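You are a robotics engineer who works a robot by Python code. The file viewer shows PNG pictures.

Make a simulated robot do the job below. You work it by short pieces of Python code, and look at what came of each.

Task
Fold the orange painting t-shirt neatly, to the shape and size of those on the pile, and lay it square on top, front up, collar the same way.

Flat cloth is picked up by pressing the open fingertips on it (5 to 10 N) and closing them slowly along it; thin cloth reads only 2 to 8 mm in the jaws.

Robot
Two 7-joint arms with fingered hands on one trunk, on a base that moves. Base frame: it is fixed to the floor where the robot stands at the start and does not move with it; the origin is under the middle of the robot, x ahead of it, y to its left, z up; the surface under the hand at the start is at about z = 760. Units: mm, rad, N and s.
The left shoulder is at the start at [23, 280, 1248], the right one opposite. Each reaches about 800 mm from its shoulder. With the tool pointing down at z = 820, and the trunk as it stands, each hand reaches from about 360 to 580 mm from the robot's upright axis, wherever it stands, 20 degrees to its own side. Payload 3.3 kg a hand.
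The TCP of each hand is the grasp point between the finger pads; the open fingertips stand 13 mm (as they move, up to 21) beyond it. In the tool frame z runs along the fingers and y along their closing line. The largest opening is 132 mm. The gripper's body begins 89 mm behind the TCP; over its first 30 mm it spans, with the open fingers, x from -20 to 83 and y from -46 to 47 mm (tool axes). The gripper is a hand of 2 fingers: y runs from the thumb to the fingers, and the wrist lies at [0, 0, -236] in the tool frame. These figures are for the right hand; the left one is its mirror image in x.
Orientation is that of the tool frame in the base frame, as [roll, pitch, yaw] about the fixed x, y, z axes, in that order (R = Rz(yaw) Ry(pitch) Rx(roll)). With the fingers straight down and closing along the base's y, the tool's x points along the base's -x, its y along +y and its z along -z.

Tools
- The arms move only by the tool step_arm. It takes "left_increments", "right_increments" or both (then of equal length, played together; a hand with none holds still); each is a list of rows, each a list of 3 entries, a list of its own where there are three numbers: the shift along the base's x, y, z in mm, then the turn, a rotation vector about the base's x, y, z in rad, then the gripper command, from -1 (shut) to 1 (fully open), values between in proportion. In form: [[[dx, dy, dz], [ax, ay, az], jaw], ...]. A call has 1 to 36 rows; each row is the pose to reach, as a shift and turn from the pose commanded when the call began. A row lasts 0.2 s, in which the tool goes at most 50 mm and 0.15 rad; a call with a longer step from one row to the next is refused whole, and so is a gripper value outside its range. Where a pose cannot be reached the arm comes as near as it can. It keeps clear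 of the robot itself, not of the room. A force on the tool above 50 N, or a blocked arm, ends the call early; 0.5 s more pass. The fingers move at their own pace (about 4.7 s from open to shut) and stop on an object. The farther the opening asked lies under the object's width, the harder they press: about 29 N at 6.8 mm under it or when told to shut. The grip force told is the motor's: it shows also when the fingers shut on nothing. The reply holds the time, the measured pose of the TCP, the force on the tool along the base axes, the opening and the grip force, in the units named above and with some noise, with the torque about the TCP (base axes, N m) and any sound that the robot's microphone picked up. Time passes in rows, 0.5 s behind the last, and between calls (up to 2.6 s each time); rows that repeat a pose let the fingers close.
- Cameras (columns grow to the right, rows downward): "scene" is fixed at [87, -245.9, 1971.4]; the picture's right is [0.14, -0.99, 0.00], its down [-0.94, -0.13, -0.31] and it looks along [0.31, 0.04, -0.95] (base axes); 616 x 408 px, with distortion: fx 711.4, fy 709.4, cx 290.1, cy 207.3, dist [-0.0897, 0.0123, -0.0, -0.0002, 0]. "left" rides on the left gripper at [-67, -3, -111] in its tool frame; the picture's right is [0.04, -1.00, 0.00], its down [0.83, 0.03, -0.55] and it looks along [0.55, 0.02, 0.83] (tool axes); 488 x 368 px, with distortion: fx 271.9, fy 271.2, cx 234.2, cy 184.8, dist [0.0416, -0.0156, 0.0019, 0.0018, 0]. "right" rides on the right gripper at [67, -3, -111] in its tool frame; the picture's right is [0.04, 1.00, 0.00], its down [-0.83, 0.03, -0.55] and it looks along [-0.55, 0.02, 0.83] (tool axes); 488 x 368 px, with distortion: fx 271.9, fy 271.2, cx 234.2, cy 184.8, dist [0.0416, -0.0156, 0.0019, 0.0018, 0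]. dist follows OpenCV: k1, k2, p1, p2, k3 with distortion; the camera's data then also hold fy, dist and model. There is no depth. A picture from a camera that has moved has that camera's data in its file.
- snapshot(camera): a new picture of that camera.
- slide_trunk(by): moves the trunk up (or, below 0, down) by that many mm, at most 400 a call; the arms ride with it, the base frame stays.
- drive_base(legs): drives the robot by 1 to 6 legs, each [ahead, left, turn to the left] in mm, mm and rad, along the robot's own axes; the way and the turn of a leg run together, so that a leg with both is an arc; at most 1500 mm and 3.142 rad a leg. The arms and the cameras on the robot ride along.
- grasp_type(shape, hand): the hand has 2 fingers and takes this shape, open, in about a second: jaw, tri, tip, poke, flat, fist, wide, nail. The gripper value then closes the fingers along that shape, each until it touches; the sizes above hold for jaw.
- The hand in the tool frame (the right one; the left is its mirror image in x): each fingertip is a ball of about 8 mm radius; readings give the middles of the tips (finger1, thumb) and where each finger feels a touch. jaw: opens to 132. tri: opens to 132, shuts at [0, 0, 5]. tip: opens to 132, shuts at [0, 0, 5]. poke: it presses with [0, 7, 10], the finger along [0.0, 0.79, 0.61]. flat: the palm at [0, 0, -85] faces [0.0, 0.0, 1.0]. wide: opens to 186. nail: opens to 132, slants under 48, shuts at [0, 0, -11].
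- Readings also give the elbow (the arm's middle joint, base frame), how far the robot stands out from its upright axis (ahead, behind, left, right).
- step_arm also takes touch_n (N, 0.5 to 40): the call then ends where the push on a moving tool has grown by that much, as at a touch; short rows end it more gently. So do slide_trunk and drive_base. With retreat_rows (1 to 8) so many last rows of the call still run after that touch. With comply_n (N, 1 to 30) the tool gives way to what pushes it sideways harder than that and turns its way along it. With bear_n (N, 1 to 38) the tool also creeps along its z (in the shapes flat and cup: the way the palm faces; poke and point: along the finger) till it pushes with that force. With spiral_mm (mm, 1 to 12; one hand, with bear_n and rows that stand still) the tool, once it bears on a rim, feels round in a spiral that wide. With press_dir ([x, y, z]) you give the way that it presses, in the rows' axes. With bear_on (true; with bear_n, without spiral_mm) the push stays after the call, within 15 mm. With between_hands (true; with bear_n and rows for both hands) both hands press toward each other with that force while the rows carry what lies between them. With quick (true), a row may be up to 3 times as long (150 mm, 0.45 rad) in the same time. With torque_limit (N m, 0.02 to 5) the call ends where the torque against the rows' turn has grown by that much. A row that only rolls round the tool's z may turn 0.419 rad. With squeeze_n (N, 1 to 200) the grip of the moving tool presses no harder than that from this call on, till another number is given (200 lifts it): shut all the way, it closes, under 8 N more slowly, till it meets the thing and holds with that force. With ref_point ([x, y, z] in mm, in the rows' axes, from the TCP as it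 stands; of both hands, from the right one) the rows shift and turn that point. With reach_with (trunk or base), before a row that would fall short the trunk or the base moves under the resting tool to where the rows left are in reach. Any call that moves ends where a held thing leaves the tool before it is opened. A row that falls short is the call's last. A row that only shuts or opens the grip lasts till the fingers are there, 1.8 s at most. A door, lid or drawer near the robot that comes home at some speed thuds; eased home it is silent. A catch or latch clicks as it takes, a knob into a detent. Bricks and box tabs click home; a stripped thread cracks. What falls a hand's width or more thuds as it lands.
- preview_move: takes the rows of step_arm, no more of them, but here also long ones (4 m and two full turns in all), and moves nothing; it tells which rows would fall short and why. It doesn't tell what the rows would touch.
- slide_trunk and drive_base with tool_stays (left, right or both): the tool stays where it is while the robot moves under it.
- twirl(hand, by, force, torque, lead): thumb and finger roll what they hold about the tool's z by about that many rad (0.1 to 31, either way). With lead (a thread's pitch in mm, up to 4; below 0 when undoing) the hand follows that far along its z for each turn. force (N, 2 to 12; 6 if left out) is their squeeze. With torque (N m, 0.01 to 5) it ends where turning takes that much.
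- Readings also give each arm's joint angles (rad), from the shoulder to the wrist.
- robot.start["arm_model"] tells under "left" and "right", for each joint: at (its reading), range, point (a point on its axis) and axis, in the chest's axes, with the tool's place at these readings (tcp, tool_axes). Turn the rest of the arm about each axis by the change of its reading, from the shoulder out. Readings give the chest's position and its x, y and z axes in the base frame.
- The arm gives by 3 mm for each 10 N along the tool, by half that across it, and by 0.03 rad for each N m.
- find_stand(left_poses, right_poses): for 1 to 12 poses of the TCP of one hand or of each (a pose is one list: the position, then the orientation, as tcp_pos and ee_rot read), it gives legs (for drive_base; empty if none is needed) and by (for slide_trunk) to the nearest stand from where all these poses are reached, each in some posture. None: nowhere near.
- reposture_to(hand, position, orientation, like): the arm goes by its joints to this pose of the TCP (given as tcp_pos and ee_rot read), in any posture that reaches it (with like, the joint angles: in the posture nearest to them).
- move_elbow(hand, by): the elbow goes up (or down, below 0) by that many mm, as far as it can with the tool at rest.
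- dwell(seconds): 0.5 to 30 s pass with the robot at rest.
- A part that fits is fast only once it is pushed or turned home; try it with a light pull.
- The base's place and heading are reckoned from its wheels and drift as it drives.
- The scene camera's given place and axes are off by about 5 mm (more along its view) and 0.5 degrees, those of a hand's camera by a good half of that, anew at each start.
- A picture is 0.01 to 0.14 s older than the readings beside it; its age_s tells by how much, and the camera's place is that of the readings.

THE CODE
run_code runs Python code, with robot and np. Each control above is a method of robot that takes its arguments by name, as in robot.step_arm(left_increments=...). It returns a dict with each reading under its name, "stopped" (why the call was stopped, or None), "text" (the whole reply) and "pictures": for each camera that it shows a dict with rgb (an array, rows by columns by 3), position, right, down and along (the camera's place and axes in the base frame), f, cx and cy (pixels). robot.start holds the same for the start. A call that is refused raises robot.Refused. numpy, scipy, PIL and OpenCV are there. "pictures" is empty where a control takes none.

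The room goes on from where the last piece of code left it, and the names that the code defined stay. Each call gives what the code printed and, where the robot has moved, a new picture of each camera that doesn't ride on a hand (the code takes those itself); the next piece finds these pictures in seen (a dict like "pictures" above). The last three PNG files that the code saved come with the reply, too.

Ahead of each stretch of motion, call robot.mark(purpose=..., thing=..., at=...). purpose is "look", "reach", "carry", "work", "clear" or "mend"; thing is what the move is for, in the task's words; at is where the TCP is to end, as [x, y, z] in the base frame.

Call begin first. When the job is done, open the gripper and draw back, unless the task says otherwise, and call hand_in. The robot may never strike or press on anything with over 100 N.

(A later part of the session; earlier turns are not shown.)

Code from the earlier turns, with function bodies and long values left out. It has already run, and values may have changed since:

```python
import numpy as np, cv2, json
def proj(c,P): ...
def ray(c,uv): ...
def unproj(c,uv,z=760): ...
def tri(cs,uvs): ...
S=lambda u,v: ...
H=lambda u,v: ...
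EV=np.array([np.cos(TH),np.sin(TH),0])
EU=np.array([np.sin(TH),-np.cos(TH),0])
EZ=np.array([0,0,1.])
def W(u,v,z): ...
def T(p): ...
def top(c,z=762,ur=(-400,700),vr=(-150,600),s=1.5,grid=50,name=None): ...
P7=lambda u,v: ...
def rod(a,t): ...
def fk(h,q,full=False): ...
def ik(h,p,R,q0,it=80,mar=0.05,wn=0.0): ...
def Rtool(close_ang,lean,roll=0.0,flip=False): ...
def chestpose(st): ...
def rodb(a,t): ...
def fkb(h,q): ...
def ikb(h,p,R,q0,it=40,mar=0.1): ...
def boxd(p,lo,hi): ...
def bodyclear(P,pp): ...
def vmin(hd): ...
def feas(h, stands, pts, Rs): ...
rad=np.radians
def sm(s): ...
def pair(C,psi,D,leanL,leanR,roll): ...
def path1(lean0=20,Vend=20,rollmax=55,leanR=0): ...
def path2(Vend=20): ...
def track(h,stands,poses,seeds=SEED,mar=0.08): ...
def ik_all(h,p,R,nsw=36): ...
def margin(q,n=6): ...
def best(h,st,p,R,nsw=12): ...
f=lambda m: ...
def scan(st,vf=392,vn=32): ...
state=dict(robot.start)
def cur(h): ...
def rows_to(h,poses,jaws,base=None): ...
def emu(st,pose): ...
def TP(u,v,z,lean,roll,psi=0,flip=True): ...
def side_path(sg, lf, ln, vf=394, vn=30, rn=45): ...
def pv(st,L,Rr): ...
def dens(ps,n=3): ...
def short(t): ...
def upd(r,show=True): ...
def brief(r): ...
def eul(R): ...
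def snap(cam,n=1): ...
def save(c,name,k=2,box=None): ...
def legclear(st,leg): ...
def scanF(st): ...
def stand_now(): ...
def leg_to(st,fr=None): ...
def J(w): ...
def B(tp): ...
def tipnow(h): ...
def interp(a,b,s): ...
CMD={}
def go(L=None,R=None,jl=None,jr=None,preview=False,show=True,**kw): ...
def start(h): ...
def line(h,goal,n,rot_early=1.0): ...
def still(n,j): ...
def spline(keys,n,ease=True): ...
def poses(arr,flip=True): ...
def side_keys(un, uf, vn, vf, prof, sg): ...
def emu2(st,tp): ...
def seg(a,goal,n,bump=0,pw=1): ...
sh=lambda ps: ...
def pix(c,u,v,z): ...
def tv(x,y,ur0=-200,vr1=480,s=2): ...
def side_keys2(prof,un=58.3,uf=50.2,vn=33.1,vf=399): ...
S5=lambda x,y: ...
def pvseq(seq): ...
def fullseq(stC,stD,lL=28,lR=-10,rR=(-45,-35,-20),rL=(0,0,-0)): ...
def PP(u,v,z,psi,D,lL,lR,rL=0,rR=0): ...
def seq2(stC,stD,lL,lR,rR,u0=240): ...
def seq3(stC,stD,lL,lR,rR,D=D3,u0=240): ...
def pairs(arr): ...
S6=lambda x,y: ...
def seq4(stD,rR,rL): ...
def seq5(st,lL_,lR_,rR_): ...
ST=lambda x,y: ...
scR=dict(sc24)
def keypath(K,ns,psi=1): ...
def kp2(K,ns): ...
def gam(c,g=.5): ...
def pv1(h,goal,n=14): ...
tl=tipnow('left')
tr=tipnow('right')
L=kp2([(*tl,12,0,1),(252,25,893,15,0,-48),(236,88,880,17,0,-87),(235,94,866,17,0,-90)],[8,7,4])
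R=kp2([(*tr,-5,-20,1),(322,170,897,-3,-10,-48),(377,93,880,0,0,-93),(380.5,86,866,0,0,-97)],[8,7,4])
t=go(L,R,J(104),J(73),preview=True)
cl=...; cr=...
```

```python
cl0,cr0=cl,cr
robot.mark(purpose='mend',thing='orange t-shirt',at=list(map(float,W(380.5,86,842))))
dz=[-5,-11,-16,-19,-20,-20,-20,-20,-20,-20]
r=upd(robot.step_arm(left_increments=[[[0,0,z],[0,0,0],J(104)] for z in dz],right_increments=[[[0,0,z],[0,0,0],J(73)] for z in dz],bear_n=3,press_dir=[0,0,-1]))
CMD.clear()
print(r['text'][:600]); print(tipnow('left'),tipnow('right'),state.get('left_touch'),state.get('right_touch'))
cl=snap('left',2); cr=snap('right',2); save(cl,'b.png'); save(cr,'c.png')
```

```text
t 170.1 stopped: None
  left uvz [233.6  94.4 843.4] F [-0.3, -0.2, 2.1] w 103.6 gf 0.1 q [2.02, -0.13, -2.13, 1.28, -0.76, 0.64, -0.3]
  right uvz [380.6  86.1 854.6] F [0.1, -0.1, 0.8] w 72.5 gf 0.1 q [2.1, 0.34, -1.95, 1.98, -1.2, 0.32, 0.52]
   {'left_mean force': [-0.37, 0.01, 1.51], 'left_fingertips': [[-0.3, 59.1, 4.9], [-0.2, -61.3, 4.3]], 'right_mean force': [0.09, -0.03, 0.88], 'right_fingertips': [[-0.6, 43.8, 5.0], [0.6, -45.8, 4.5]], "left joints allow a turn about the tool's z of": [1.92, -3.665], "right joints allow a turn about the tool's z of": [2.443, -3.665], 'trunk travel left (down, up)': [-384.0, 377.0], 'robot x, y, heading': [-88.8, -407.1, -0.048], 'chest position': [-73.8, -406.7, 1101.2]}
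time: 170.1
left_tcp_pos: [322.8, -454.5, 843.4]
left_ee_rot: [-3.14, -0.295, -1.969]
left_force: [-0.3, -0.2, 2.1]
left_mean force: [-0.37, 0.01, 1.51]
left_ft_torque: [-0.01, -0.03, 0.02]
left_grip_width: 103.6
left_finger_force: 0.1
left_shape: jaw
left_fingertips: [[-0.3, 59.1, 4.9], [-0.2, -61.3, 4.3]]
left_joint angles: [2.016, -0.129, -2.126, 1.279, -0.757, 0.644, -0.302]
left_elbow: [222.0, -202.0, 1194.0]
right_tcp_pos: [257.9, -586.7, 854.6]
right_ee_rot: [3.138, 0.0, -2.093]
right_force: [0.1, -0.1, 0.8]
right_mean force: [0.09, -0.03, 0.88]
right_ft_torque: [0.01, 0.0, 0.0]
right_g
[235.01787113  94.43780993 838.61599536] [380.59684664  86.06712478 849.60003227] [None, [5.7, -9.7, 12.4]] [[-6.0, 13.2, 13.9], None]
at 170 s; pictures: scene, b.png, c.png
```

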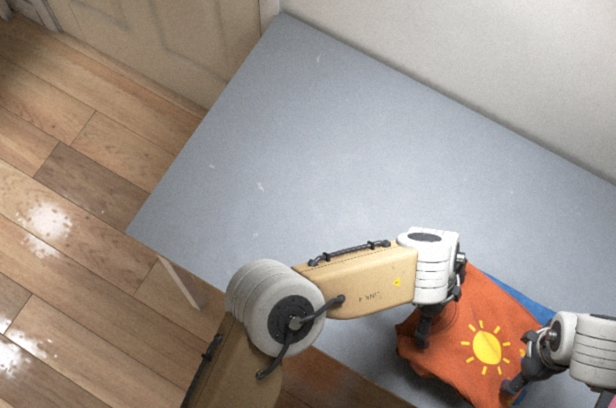

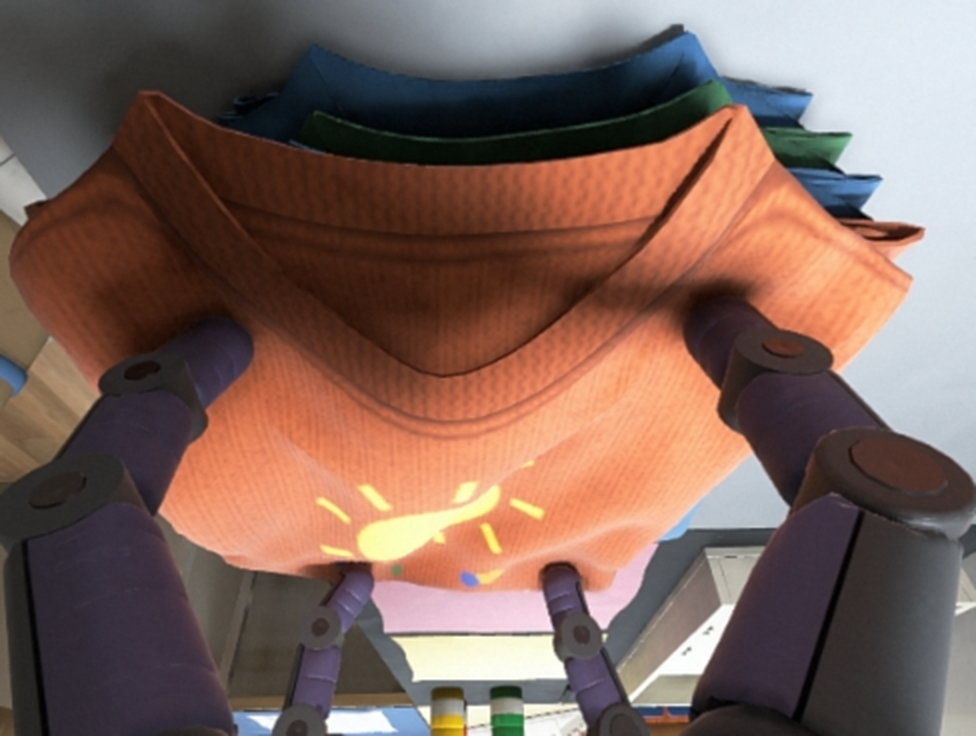

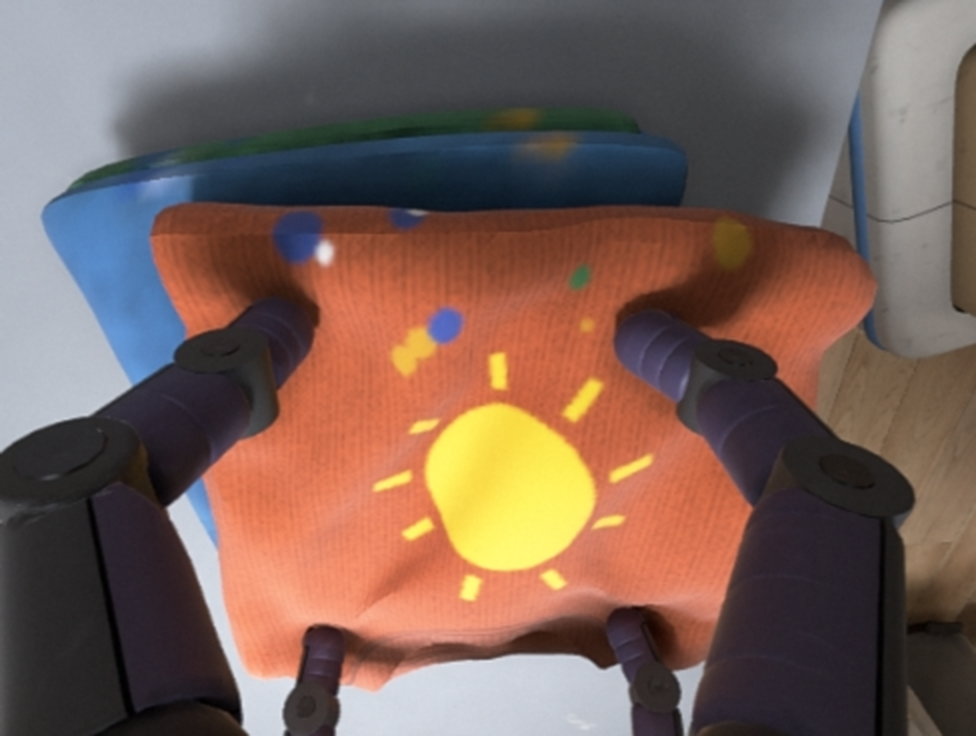

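```python
r=upd(robot.step_arm(left_increments=still(9,J(104)),right_increments=still(9,J(73)),bear_n=3,press_dir=[0,0,-1]))
print(tipnow('left'),tipnow('right'),r.get('left_touch'),r.get('right_touch'))
cl=snap('left',2); cr=snap('right',2); save(cl,'b.png'); save(cr,'c.png')
```

```text
t 172.5 stopped: None
  left uvz [233.5  94.2 843.2] F [-0.2, 0.1, 3.2] w 104.5 gf 0.1 q [2.02, -0.13, -2.12, 1.28, -0.76, 0.64, -0.3]
  right uvz [380.8  86.2 851.7] F [0.0, -0.1, 1.1] w 72.5 gf 0.0 q [2.09, 0.34, -1.95, 1.98, -1.2, 0.31, 0.52]
   {'left_mean force': [-0.1, 0.06, 2.83], 'left_fingertips': [[-0.3, 59.1, 4.9], [-0.8, -61.1, 4.9]], 'right_mean force': [0.03, -0.05, 1.06], 'right_fingertips': [[-0.6, 43.8, 5.0], [0.6, -45.8, 4.5]], "left joints allow a turn about the tool's z of": [1.92, -3.665], "right joints allow a turn about the tool's z of": [2.443, -3.665], 'trunk travel left (down, up)': [-384.0, 377.0], 'robot x, y, heading': [-88.8, -407.1, -0.048], 'chest position': [-73.9, -406.7, 1101.2]}
[235.00357738  94.21466045 838.41599536] [380.78108372  86.14494957 846.70003227] None None
at 173 s; pictures: scene, b.png, c.png
```

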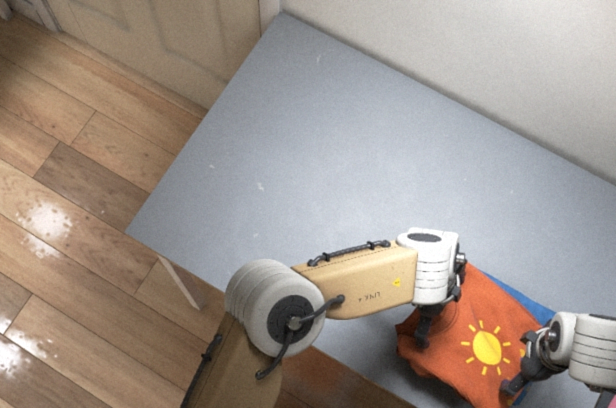

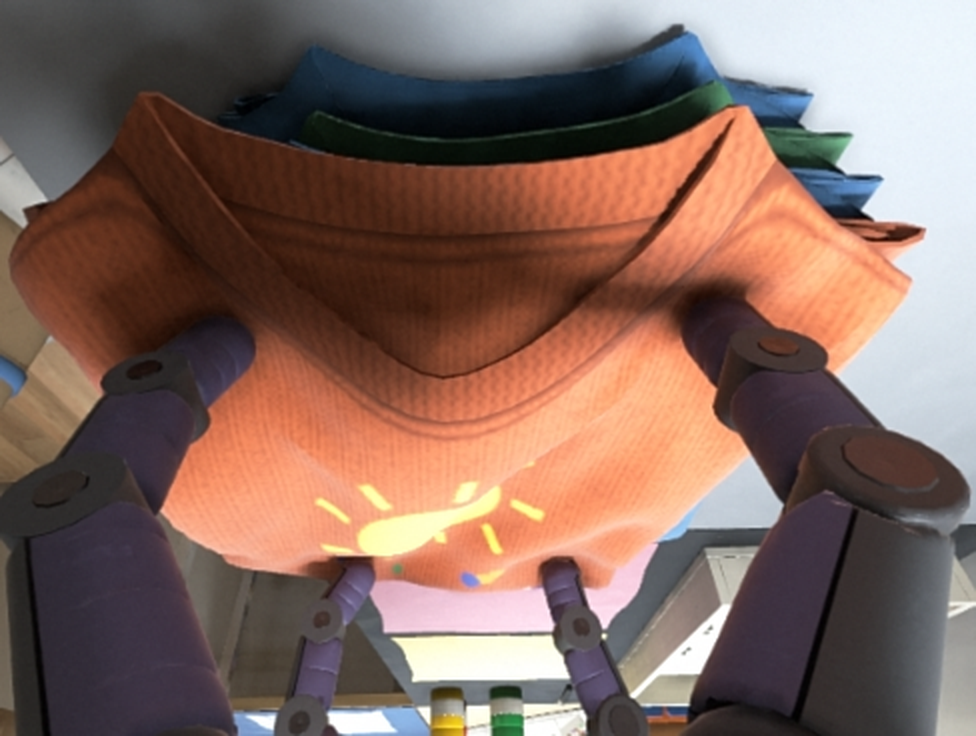

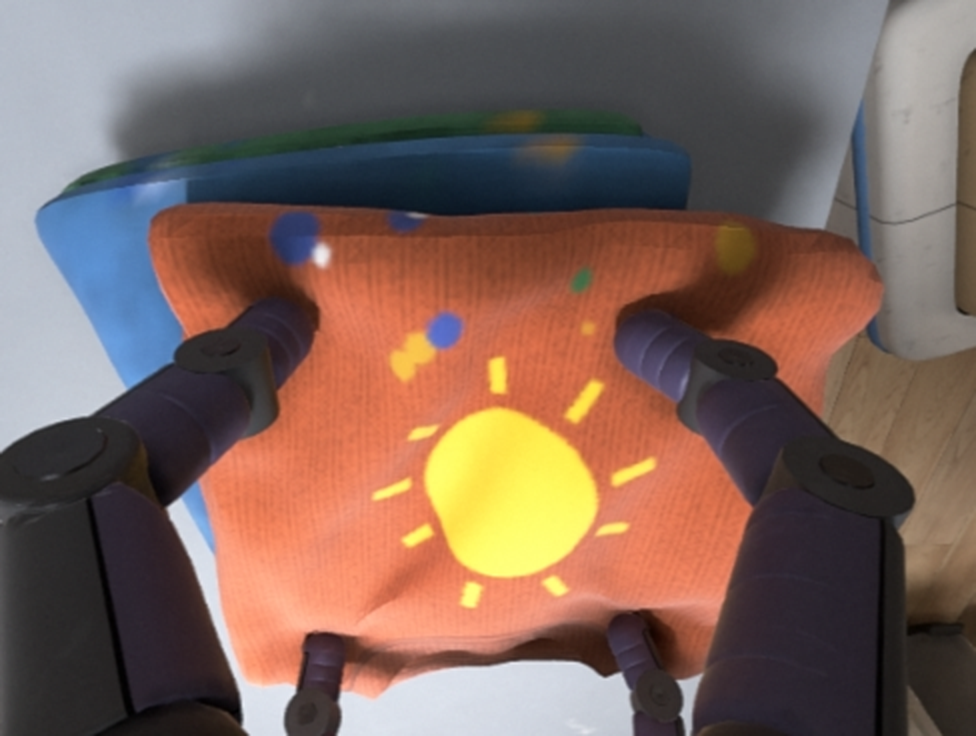

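```python
r=upd(robot.step_arm(right_increments=[[[0,0,-z],[0,0,0],J(73)] for z in np.r_[2,4,5.5,np.arange(6.5,14.6,1)]],touch_n=1.2))
print(tipnow('left'),tipnow('right'),r.get('left_touch'),r.get('right_touch'))
cr=snap('right',2); save(cr,'c.png')
```

```text
t 174.0 stopped: stopped in row 5 (right hand): the force on the tool changed by as much as was asked; the commanded pose now lies on the row's line, as far along as the tool got
  left uvz [233.7  94.4 843.5] F [-0.2, 0.0, 2.1] w 103.6 gf 0.0 q [2.02, -0.13, -2.12, 1.28, -0.76, 0.64, -0.3]
  right uvz [380.4  86.1 847.2] F [0.1, -0.4, 1.7] w 72.7 gf 0.1 q [2.08, 0.33, -1.95, 1.97, -1.2, 0.3, 0.52]
   {'left_fingertips': [[-0.3, 59.1, 4.9], [0.2, -60.1, 4.3]], 'right_fingertips': [[-0.6, 43.8, 5.0], [0.6, -45.8, 4.5]], "right joints allow a turn about the tool's z of": [2.443, -3.665], 'trunk travel left (down, up)': [-383.0, 378.0], 'robot x, y, heading': [-88.8, -407.1, -0.048], 'chest position': [-73.9, -406.7, 1101.2], 'stopped in row 5 (right hand)': "the force on the tool changed by as much as was asked; the commanded pose now lies on the row's line, as far along as the tool got"}
[235.14890207  94.38460378 838.71599536] [380.37369716  86.08141853 842.20003227] None None
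at 174 s; pictures: scene, c.png
```

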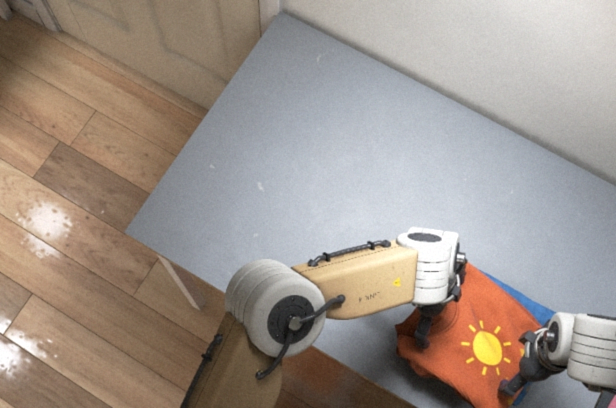

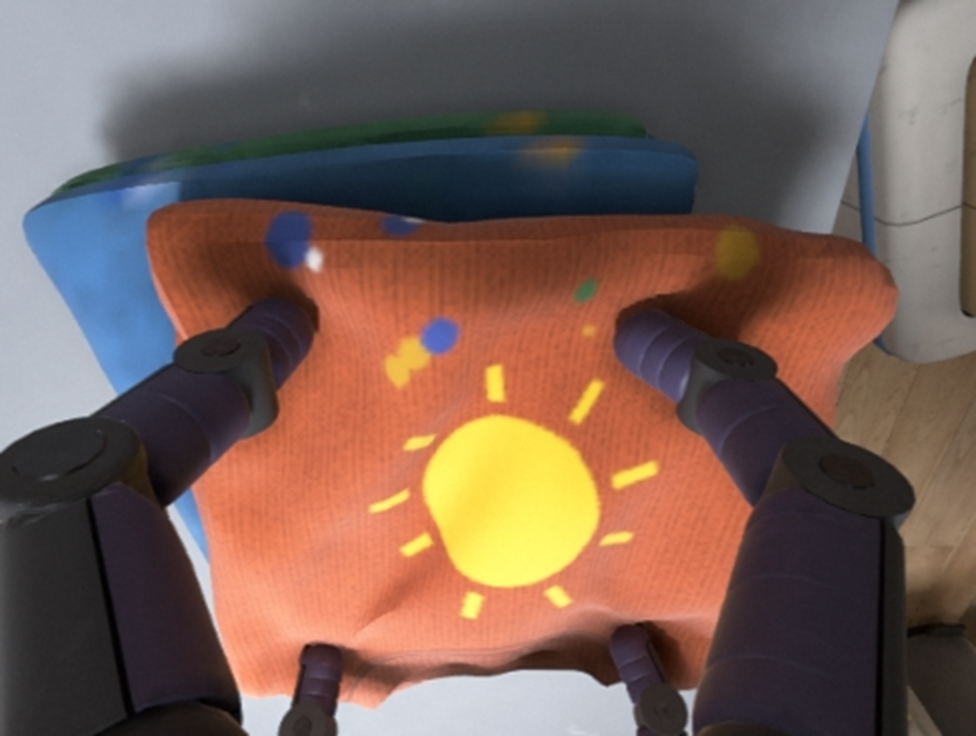

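```python
def drag(dl,dr,al,ar,n,jl,jr,hold=1,**kw):
    a={}
    ss=[.4*s+.6*sm(s) for s in np.linspace(0,1,n+1)[1:]]+[1]*hold
    for h,d,an,j in(('left',dl,al,jl),('right',dr,ar,jr)):
        if d is None: continue
        D=EU*d[0]+EV*d[1]+EZ*(d[2] if len(d)>2 else 0)
        a[h+'_increments']=[[list(map(float,D*s)),[0,0,float(rad(an)*s)],j] for s in ss]
    r=upd(robot.step_arm(**a,**kw)); CMD.clear()
    print('tips',tipnow('left').round(1),tipnow('right').round(1),r.get('left_touch'),r.get('right_touch'))
    return r
robot.mark(purpose='mend',thing='orange t-shirt',at=list(map(float,W(399,126,846))))
cr1=cr
r=drag((3,3),(7,14),0,2.4,6,J(104),J(73),bear_n=2.5,press_dir=[0,0,-1])
cl=snap('left',2); cr=snap('right',2); save(cl,'b.png'); save(cr,'c.png')
```

```text
t 175.9 stopped: None
  left uvz [236.1  97.1 843. ] F [-0.7, 1.5, 2.6] w 104.7 gf 0.1 q [2.01, -0.14, -2.13, 1.26, -0.76, 0.65, -0.3]
  right uvz [387.1 100.5 846.1] F [0.1, -0.2, 1.2] w 43.2 gf 1.1 q [2.08, 0.35, -1.98, 1.93, -1.2, 0.31, 0.42]
   {'left_fingertips': [[0.3, 59.8, 6.4], [0.3, -60.2, 4.0]], 'right_fingertips': [[-0.5, 28.0, 3.3], [0.2, -28.1, 4.5]], "left joints allow a turn about the tool's z of": [1.745, -3.665], "right joints allow a turn about the tool's z of": [2.618, -3.491], 'trunk travel left (down, up)': [-383.0, 378.0], 'robot x, y, heading': [-88.8, -407.1, -0.048], 'chest position': [-73.9, -406.6, 1101.2]}
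tips [237.6  97.1 838.2] [387.2 100.4 841.1] None None
at 176 s; pictures: scene, b.png, c.png
```

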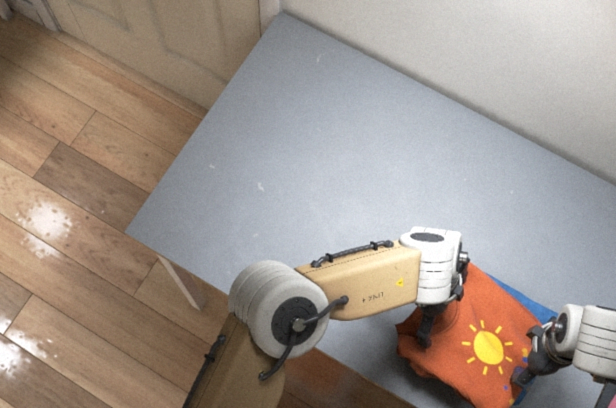

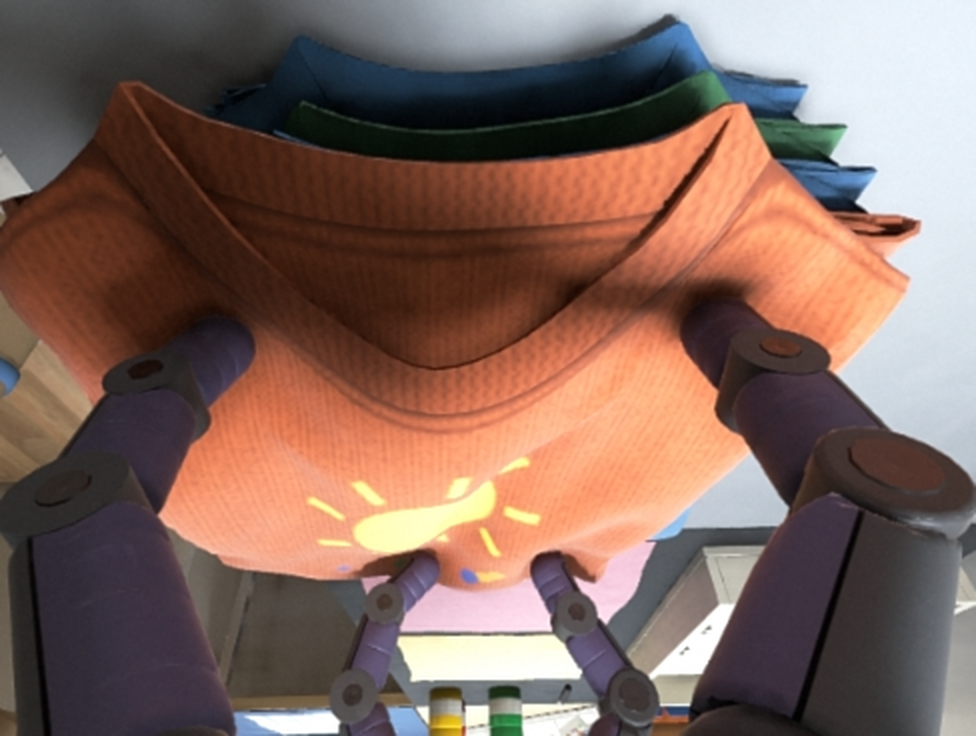

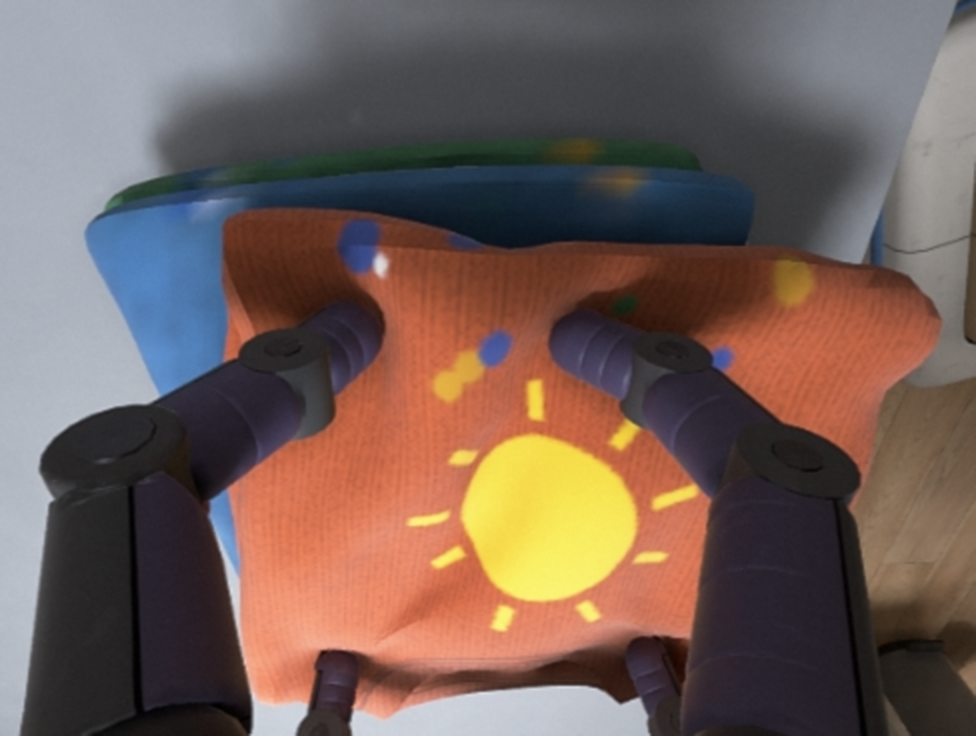

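```python
print(r['text'])
r2=robot.snapshot(camera='right'); print({k:v for k,v in r2.items() if k not in('pictures',)})
save(r2['pictures']['right'],'c.png')
```

```text
time: 175.9
left_tcp_pos: [324.3, -457.9, 843.0]
left_ee_rot: [-3.14, -0.295, -1.969]
left_force: [-0.7, 1.5, 2.6]
left_ft_torque: [-0.05, -0.04, 0.02]
left_grip_width: 104.7
left_finger_force: 0.1
left_shape: jaw
left_fingertips: [[0.3, 59.8, 6.4], [0.3, -60.2, 4.0]]
left_joint angles: [2.012, -0.143, -2.129, 1.257, -0.759, 0.653, -0.305]
left_elbow: [222.0, -206.0, 1193.0]
right_tcp_pos: [268.6, -598.3, 846.1]
right_ee_rot: [3.14, -0.007, -2.054]
right_force: [0.1, -0.2, 1.2]
right_ft_torque: [-0.01, -0.07, 0.01]
right_grip_width: 43.2
right_finger_force: 1.1
right_shape: jaw
right_fingertips: [[-0.5, 28.0, 3.3], [0.2, -28.1, 4.5]]
right_joint angles: [2.079, 0.351, -1.979, 1.932, -1.199, 0.309, 0.415]
right_elbow: [183.0, -775.0, 1213.0]
left joints allow a turn about the tool's z of: [1.745, -3.665]
right joints allow a turn about the tool's z of: [2.618, -3.491]
trunk travel left (down, up): [-383.0, 378.0]
robot x, y, heading: [-88.8, -407.1, -0.048]
stands out: [500.0, 280.0, 340.0, 420.0]
chest position: [-73.9, -406.6, 1101.2]
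chest axes: [[0.9967, -0.0502, -0.0638], [0.0504, 0.9987, 0.0007], [0.0637, -0.0039, 0.998]]
{'stopped': None, 'text': 'taken', 'taken': ''}
at 176 s; pictures: c.png
```

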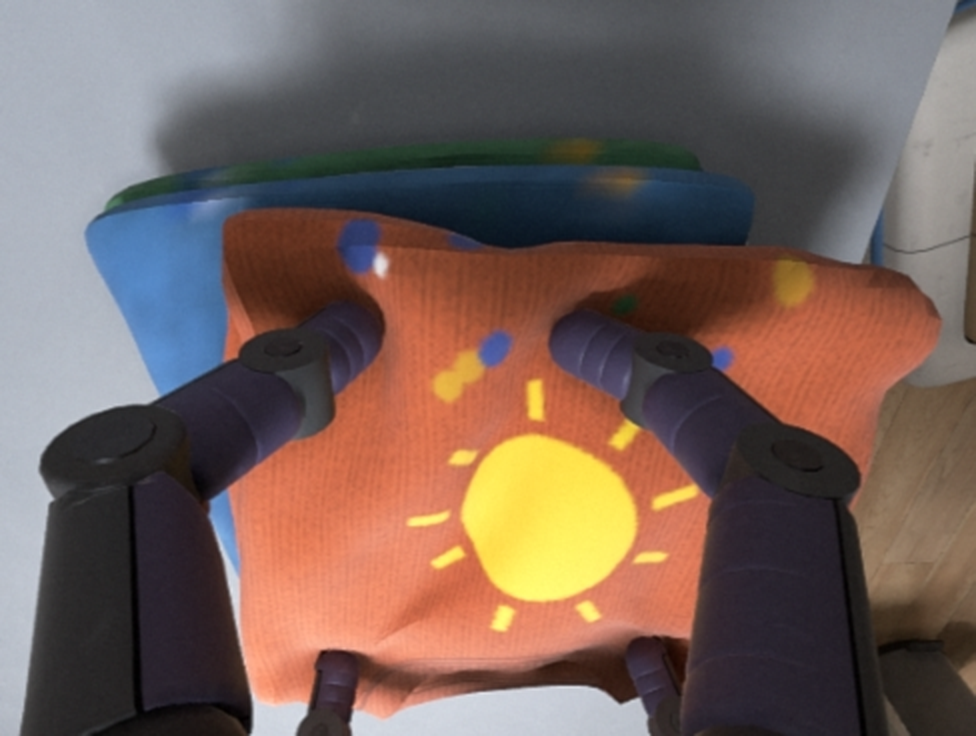

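```python
cr2=cr
r=drag(None,(4,1),0,0,8,None,J(86),hold=1,bear_n=3,press_dir=[0,0,-1])
cl=snap('left',2); cr=snap('right',2); save(cl,'b.png'); save(cr,'c.png')
```

```text
t 178.7 stopped: None
  left uvz [236.3  97.2 843. ] F [-1.1, 0.8, 2.1] w 103.7 gf 0.1 q [2.01, -0.14, -2.13, 1.25, -0.76, 0.65, -0.31]
  right uvz [390.5 101.4 844.1] F [1.1, 0.1, 2.3] w 42.0 gf 1.2 q [2.08, 0.36, -1.98, 1.94, -1.2, 0.3, 0.41]
   {'left_fingertips': [[-0.4, 60.8, 5.3], [0.1, -61.1, 3.8]], 'right_fingertips': [[0.2, 26.9, 5.7], [-0.2, -31.1, 4.6]], "right joints allow a turn about the tool's z of": [2.618, -3.491], 'trunk travel left (down, up)': [-383.0, 378.0], 'robot x, y, heading': [-88.8, -407.1, -0.048], 'chest position': [-73.9, -406.6, 1101.2]}
tips [237.8  97.2 838.2] [390.5 101.4 839.1] None None
at 179 s; pictures: scene, b.png, c.png
```

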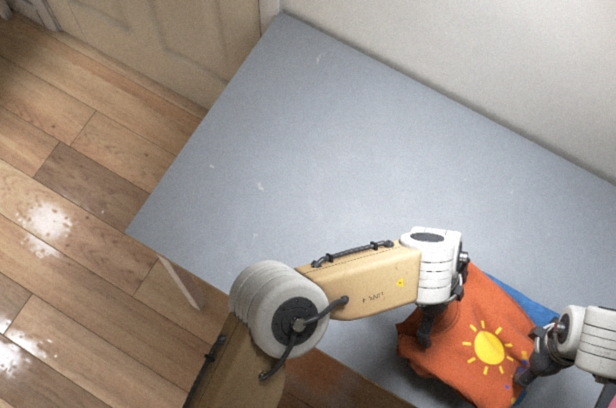

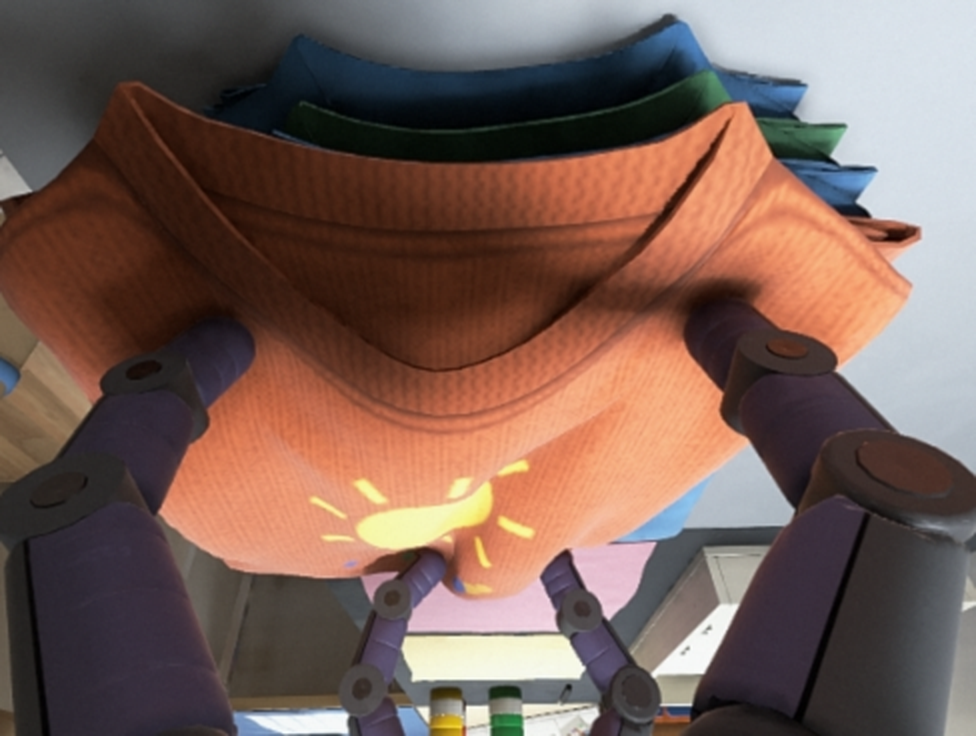

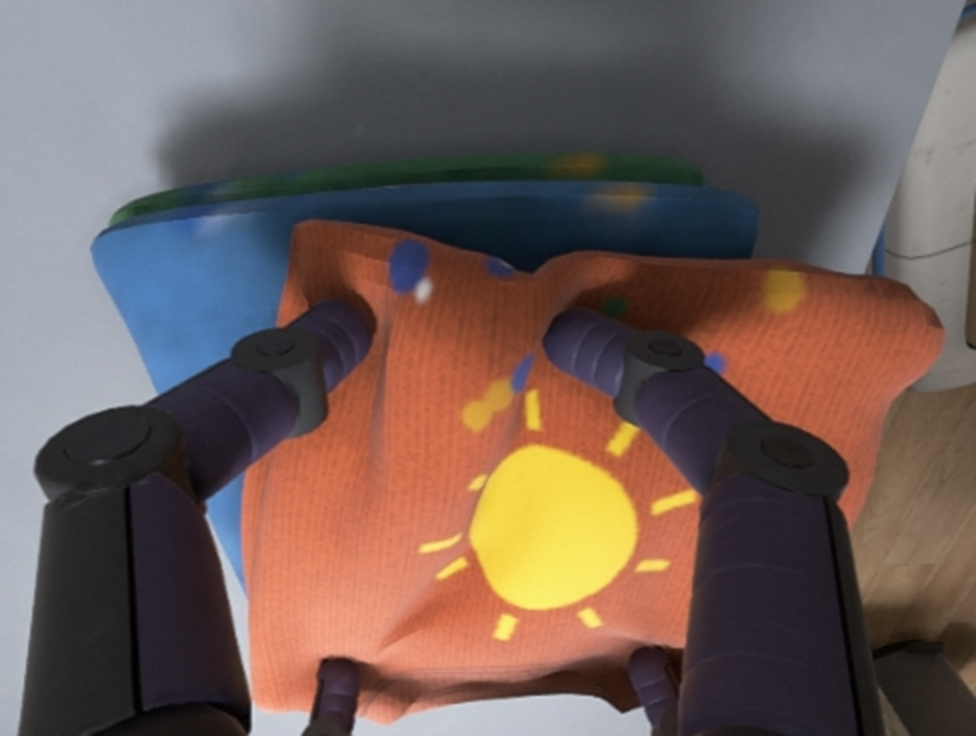

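```python
print(r['text'][-900:])
for i in range(2):
    r=upd(robot.dwell(seconds=0.5))
cr=snap('right',2); save(cr,'c.png')
```

```text
t_finger_force: 0.1
left_shape: jaw
left_fingertips: [[-0.4, 60.8, 5.3], [0.1, -61.1, 3.8]]
left_joint angles: [2.012, -0.145, -2.129, 1.255, -0.757, 0.653, -0.307]
left_elbow: [222.0, -206.0, 1193.0]
right_tcp_pos: [268.2, -601.8, 844.1]
right_ee_rot: [3.14, -0.005, -2.054]
right_force: [1.1, 0.1, 2.3]
right_ft_torque: [0.01, -0.02, 0.02]
right_grip_width: 42.0
right_finger_force: 1.2
right_shape: jaw
right_fingertips: [[0.2, 26.9, 5.7], [-0.2, -31.1, 4.6]]
right_joint angles: [2.077, 0.361, -1.983, 1.939, -1.199, 0.302, 0.41]
right_elbow: [182.0, -778.0, 1212.0]
right joints allow a turn about the tool's z of: [2.618, -3.491]
trunk travel left (down, up): [-383.0, 378.0]
robot x, y, heading: [-88.8, -407.1, -0.048]
stands out: [500.0, 280.0, 340.0, 420.0]
chest position: [-73.9, -406.6, 1101.2]
chest axes: [[0.9967, -0.0502, -0.0638], [0.0503, 0.9987, 0.0007], [0.0637, -0.0039, 0.998]]
t 182.4 stopped: None
  left uvz [236.3  97.2 843. ] F [-1.0, 1.0, 2.5] w 104.3 gf 0.0 q [2.01, -0.14, -2.13, 1.26, -0.76, 0.65, -0.3]
  right uvz [390.5 101.4 844.2] F [1.1, 0.1, 2.5] w 41.5 gf 0.1 q [2.08, 0.36, -1.98, 1.94, -1.2, 0.3, 0.41]
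   {'left_mean force': [-1.05, 1.04, 2.57], 'left_fingertips': [[-0.4, 60.8, 5.3], [-0.2, -61.1, 5.1]], 'right_mean force': [1.1, 0.06, 2.34], 'right_fingertips': [[0.2, 26.9, 5.7], [-0.2, -31.1, 4.6]], 'trunk travel left (down, up)': [-383.0, 378.0], 'robot x, y, heading': [-88.8, -407.1, -0.048], 'chest position': [-73.9, -406.6, 1101.2]}
t 182.9 stopped: None
  left uvz [236.3  97.2 843.1] F [-1.0, 1.0, 2.5] w 104.3 gf 0.0 q [2.01, -0.14, -2.13, 1.26, -0.76, 0.65, -0.3]
  right uvz [390.5 101.4 844.2] F [1.1, 0.0, 2.3] w 41.5 gf 0.6 q [2.08, 0.36, -1.98, 1.94, -1.2, 0.3, 0.41]
   {'left_mean force': [-1.07, 0.99, 2.53], 'left_fingertips': [[-0.4, 60.8, 5.3], [-0.2, -61.1, 5.1]], 'right_mean force': [1.1, 0.05, 2.35], 'right_fingertips': [[0.2, 26.9, 5.7], [-0.2, -31.1, 4.6]], 'trunk travel left (down, up)': [-383.0, 378.0], 'robot x, y, heading': [-88.8, -407.1, -0.048], 'chest position': [-73.9, -406.6, 1101.2]}
at 183 s; pictures: scene, c.png
```

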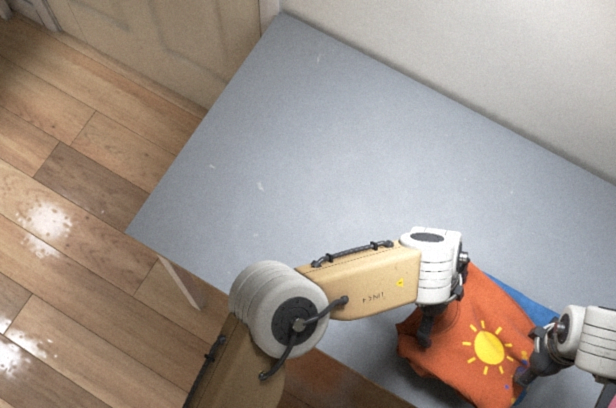

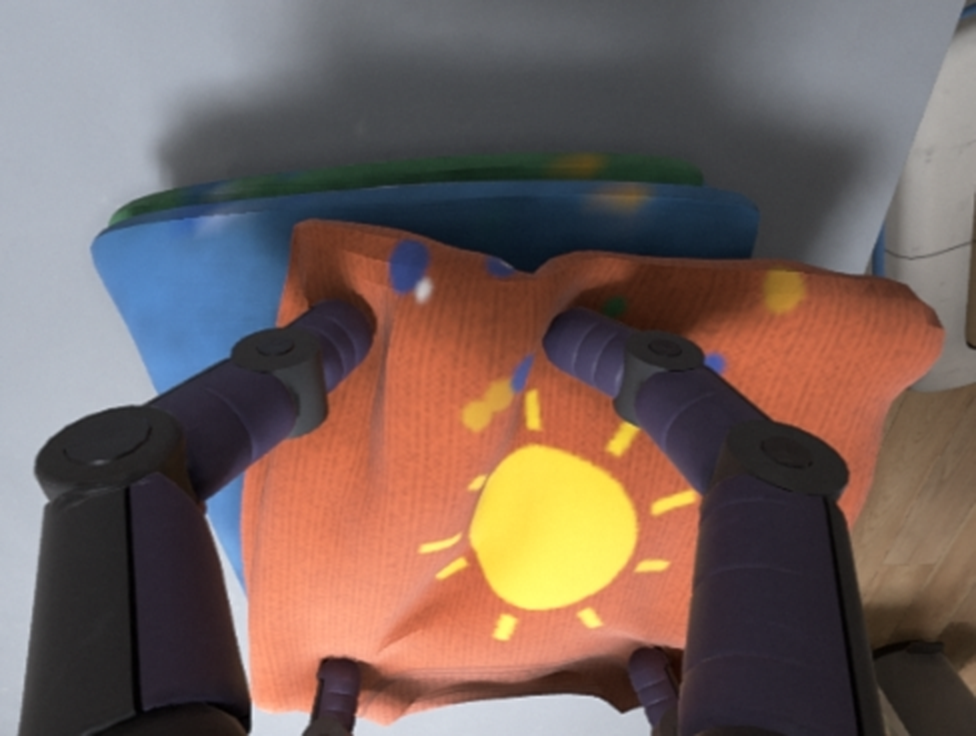

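```python
CMD.clear()
tr=tipnow('right'); print(tr, state['right_grip_width'])
R=kp2([(*tr,0,0,-94.6),(tr[0]-.5,tr[1]+2,868,0,0,-94.6),(388,118,874,0,0,-94.6)],[4,7])
js=[J(46)]*4+[-1]*7
t=go(None,R,None,js,preview=True); print(t)
if 'fall short' not in t:
    robot.mark(purpose='mend',thing='orange t-shirt',at=list(map(float,R[-1][0])))
    r=go(None,R,None,js)
    cl=snap('left',2); cr=snap('right',2); save(cl,'b.png'); save(cr,'c.png')
    cs=snap('scene',3); c=dict(scR); c['rgb']=cs['rgb']; top(c,838,(150,470),(-50,240),2.8,25,'a.png')
```

```text
[390.52521335 101.43891352 839.20006884] 41.5
every row is in reach
t 185.6 stopped: None
  left uvz [236.3  97.2 843. ] F [-0.8, 1.2, 2.5] w 103.9 gf 0.1 q [2.01, -0.14, -2.13, 1.26, -0.76, 0.65, -0.3]
  right uvz [388.6 117.7 878.5] F [-0.2, 0.1, 0.7] w 0.0 gf 21.0 q [2.14, 0.37, -1.96, 1.86, -1.24, 0.4, 0.32]
   {'left_fingertips': [[-0.4, 60.8, 5.3], [-0.2, -61.1, 5.1]], 'right_fingertips': [[-0.5, 7.9, 6.0], [-0.2, -6.9, 4.8]], "right joints allow a turn about the tool's z of": [2.618, -3.491], 'trunk travel left (down, up)': [-383.0, 378.0], 'robot x, y, heading': [-88.8, -407.1, -0.048], 'chest position': [-73.9, -406.7, 1101.2]}
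at 186 s; pictures: scene, b.png, c.png, a.png
```

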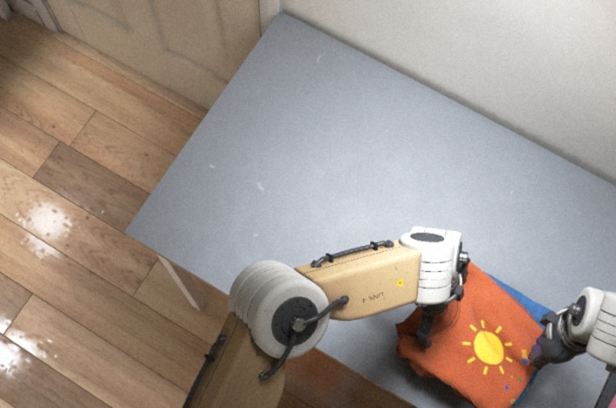

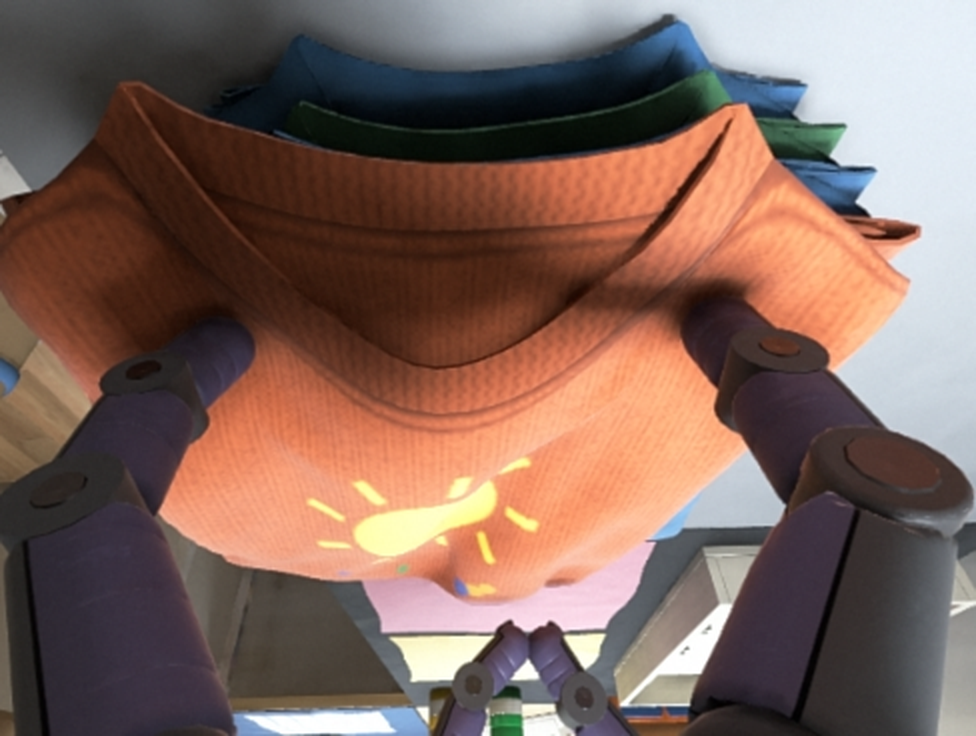

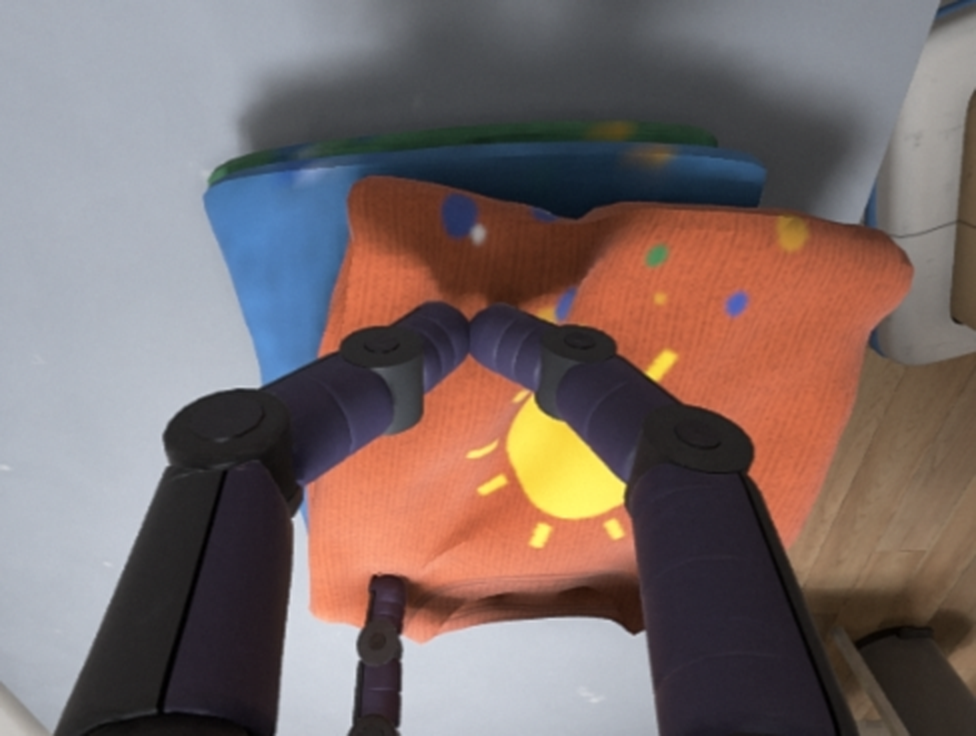

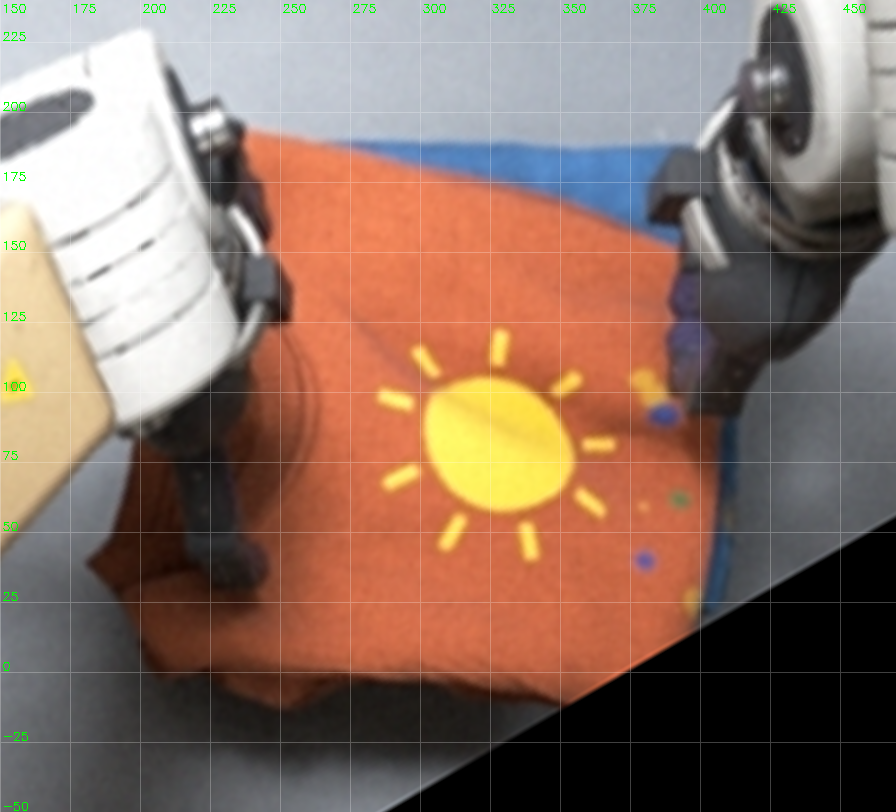

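```python
tr=tipnow('right')
R=kp2([(*tr,0,0,-94.6),(388,124,852,0,0,-94.6),(388,124,843,0,0,-94.6),(388,124,839.5,0,0,-94.6)],[3,2,3])
robot.mark(purpose='mend',thing='orange t-shirt',at=list(map(float,R[-1][0])))
r=go(None,R,None,-1)
print(tipnow('right'))
cr=snap('right',2); save(cr,'c.png')
```

```text
t 187.5 stopped: None
  left uvz [236.3  97.2 843. ] F [-0.8, 0.8, 2.4] w 103.7 gf 0.0 q [2.01, -0.14, -2.13, 1.26, -0.76, 0.65, -0.3]
  right uvz [388.8 123.4 843.9] F [-0.5, -0.3, 3.1] w 0.0 gf 28.7 q [2.06, 0.36, -2.0, 1.84, -1.21, 0.32, 0.3]
   {'left_fingertips': [[-0.4, 60.8, 5.3], [-0.2, -61.1, 5.1]], 'right_fingertips': [[-0.5, 6.6, 4.1], [-0.1, -4.0, 2.8]], "right joints allow a turn about the tool's z of": [2.793, -3.491], 'trunk travel left (down, up)': [-383.0, 378.0], 'robot x, y, heading': [-88.8, -407.1, -0.048], 'chest position': [-74.0, -406.7, 1101.2]}
[388.80600714 123.41838068 838.90001634]
at 188 s; pictures: scene, c.png
```

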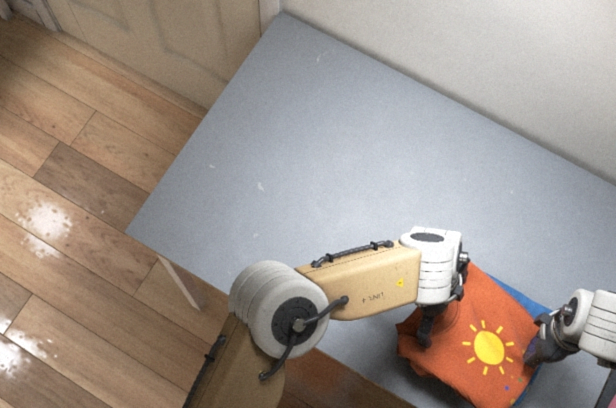

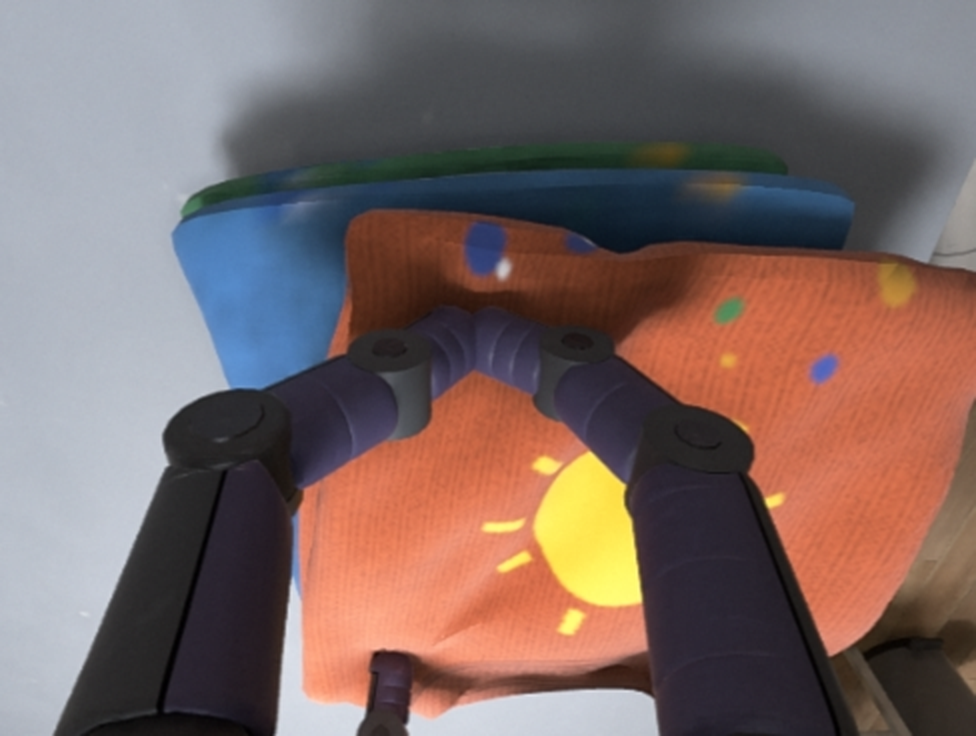

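```python
crA=cr
robot.mark(purpose='mend',thing='orange t-shirt',at=list(map(float,W(400,170,844))))
r=drag(None,(4,18),0,1.5,6,None,-1,hold=0)
cl=snap('left',2); cr=snap('right',2); save(cl,'b.png'); save(cr,'c.png')
cs=snap('scene',3); c=dict(scR); c['rgb']=cs['rgb']; top(c,838,(150,470),(-50,240),2.8,25,'a.png')
```

```text
t 189.1 stopped: None
  left uvz [236.3  97.3 843.1] F [-0.7, 0.7, 2.6] w 105.6 gf 0.2 q [2.01, -0.14, -2.13, 1.25, -0.76, 0.65, -0.31]
  right uvz [392.5 141.4 844.1] F [-0.9, 0.8, 2.2] w 0.0 gf 28.6 q [2.06, 0.36, -2.02, 1.77, -1.21, 0.34, 0.2]
   {'left_fingertips': [[-0.2, 59.9, 6.1], [-0.2, -61.1, 5.1]], 'right_fingertips': [[-0.5, 6.6, 4.1], [-0.4, -2.9, 2.9]], "right joints allow a turn about the tool's z of": [2.793, -3.316], 'trunk travel left (down, up)': [-383.0, 378.0], 'robot x, y, heading': [-88.8, -407.1, -0.048], 'chest position': [-74.0, -406.7, 1101.2]}
tips [237.7  97.3 838.3] [392.5 141.4 839.1] None None
at 189 s; pictures: scene, b.png, c.png, a.png
```

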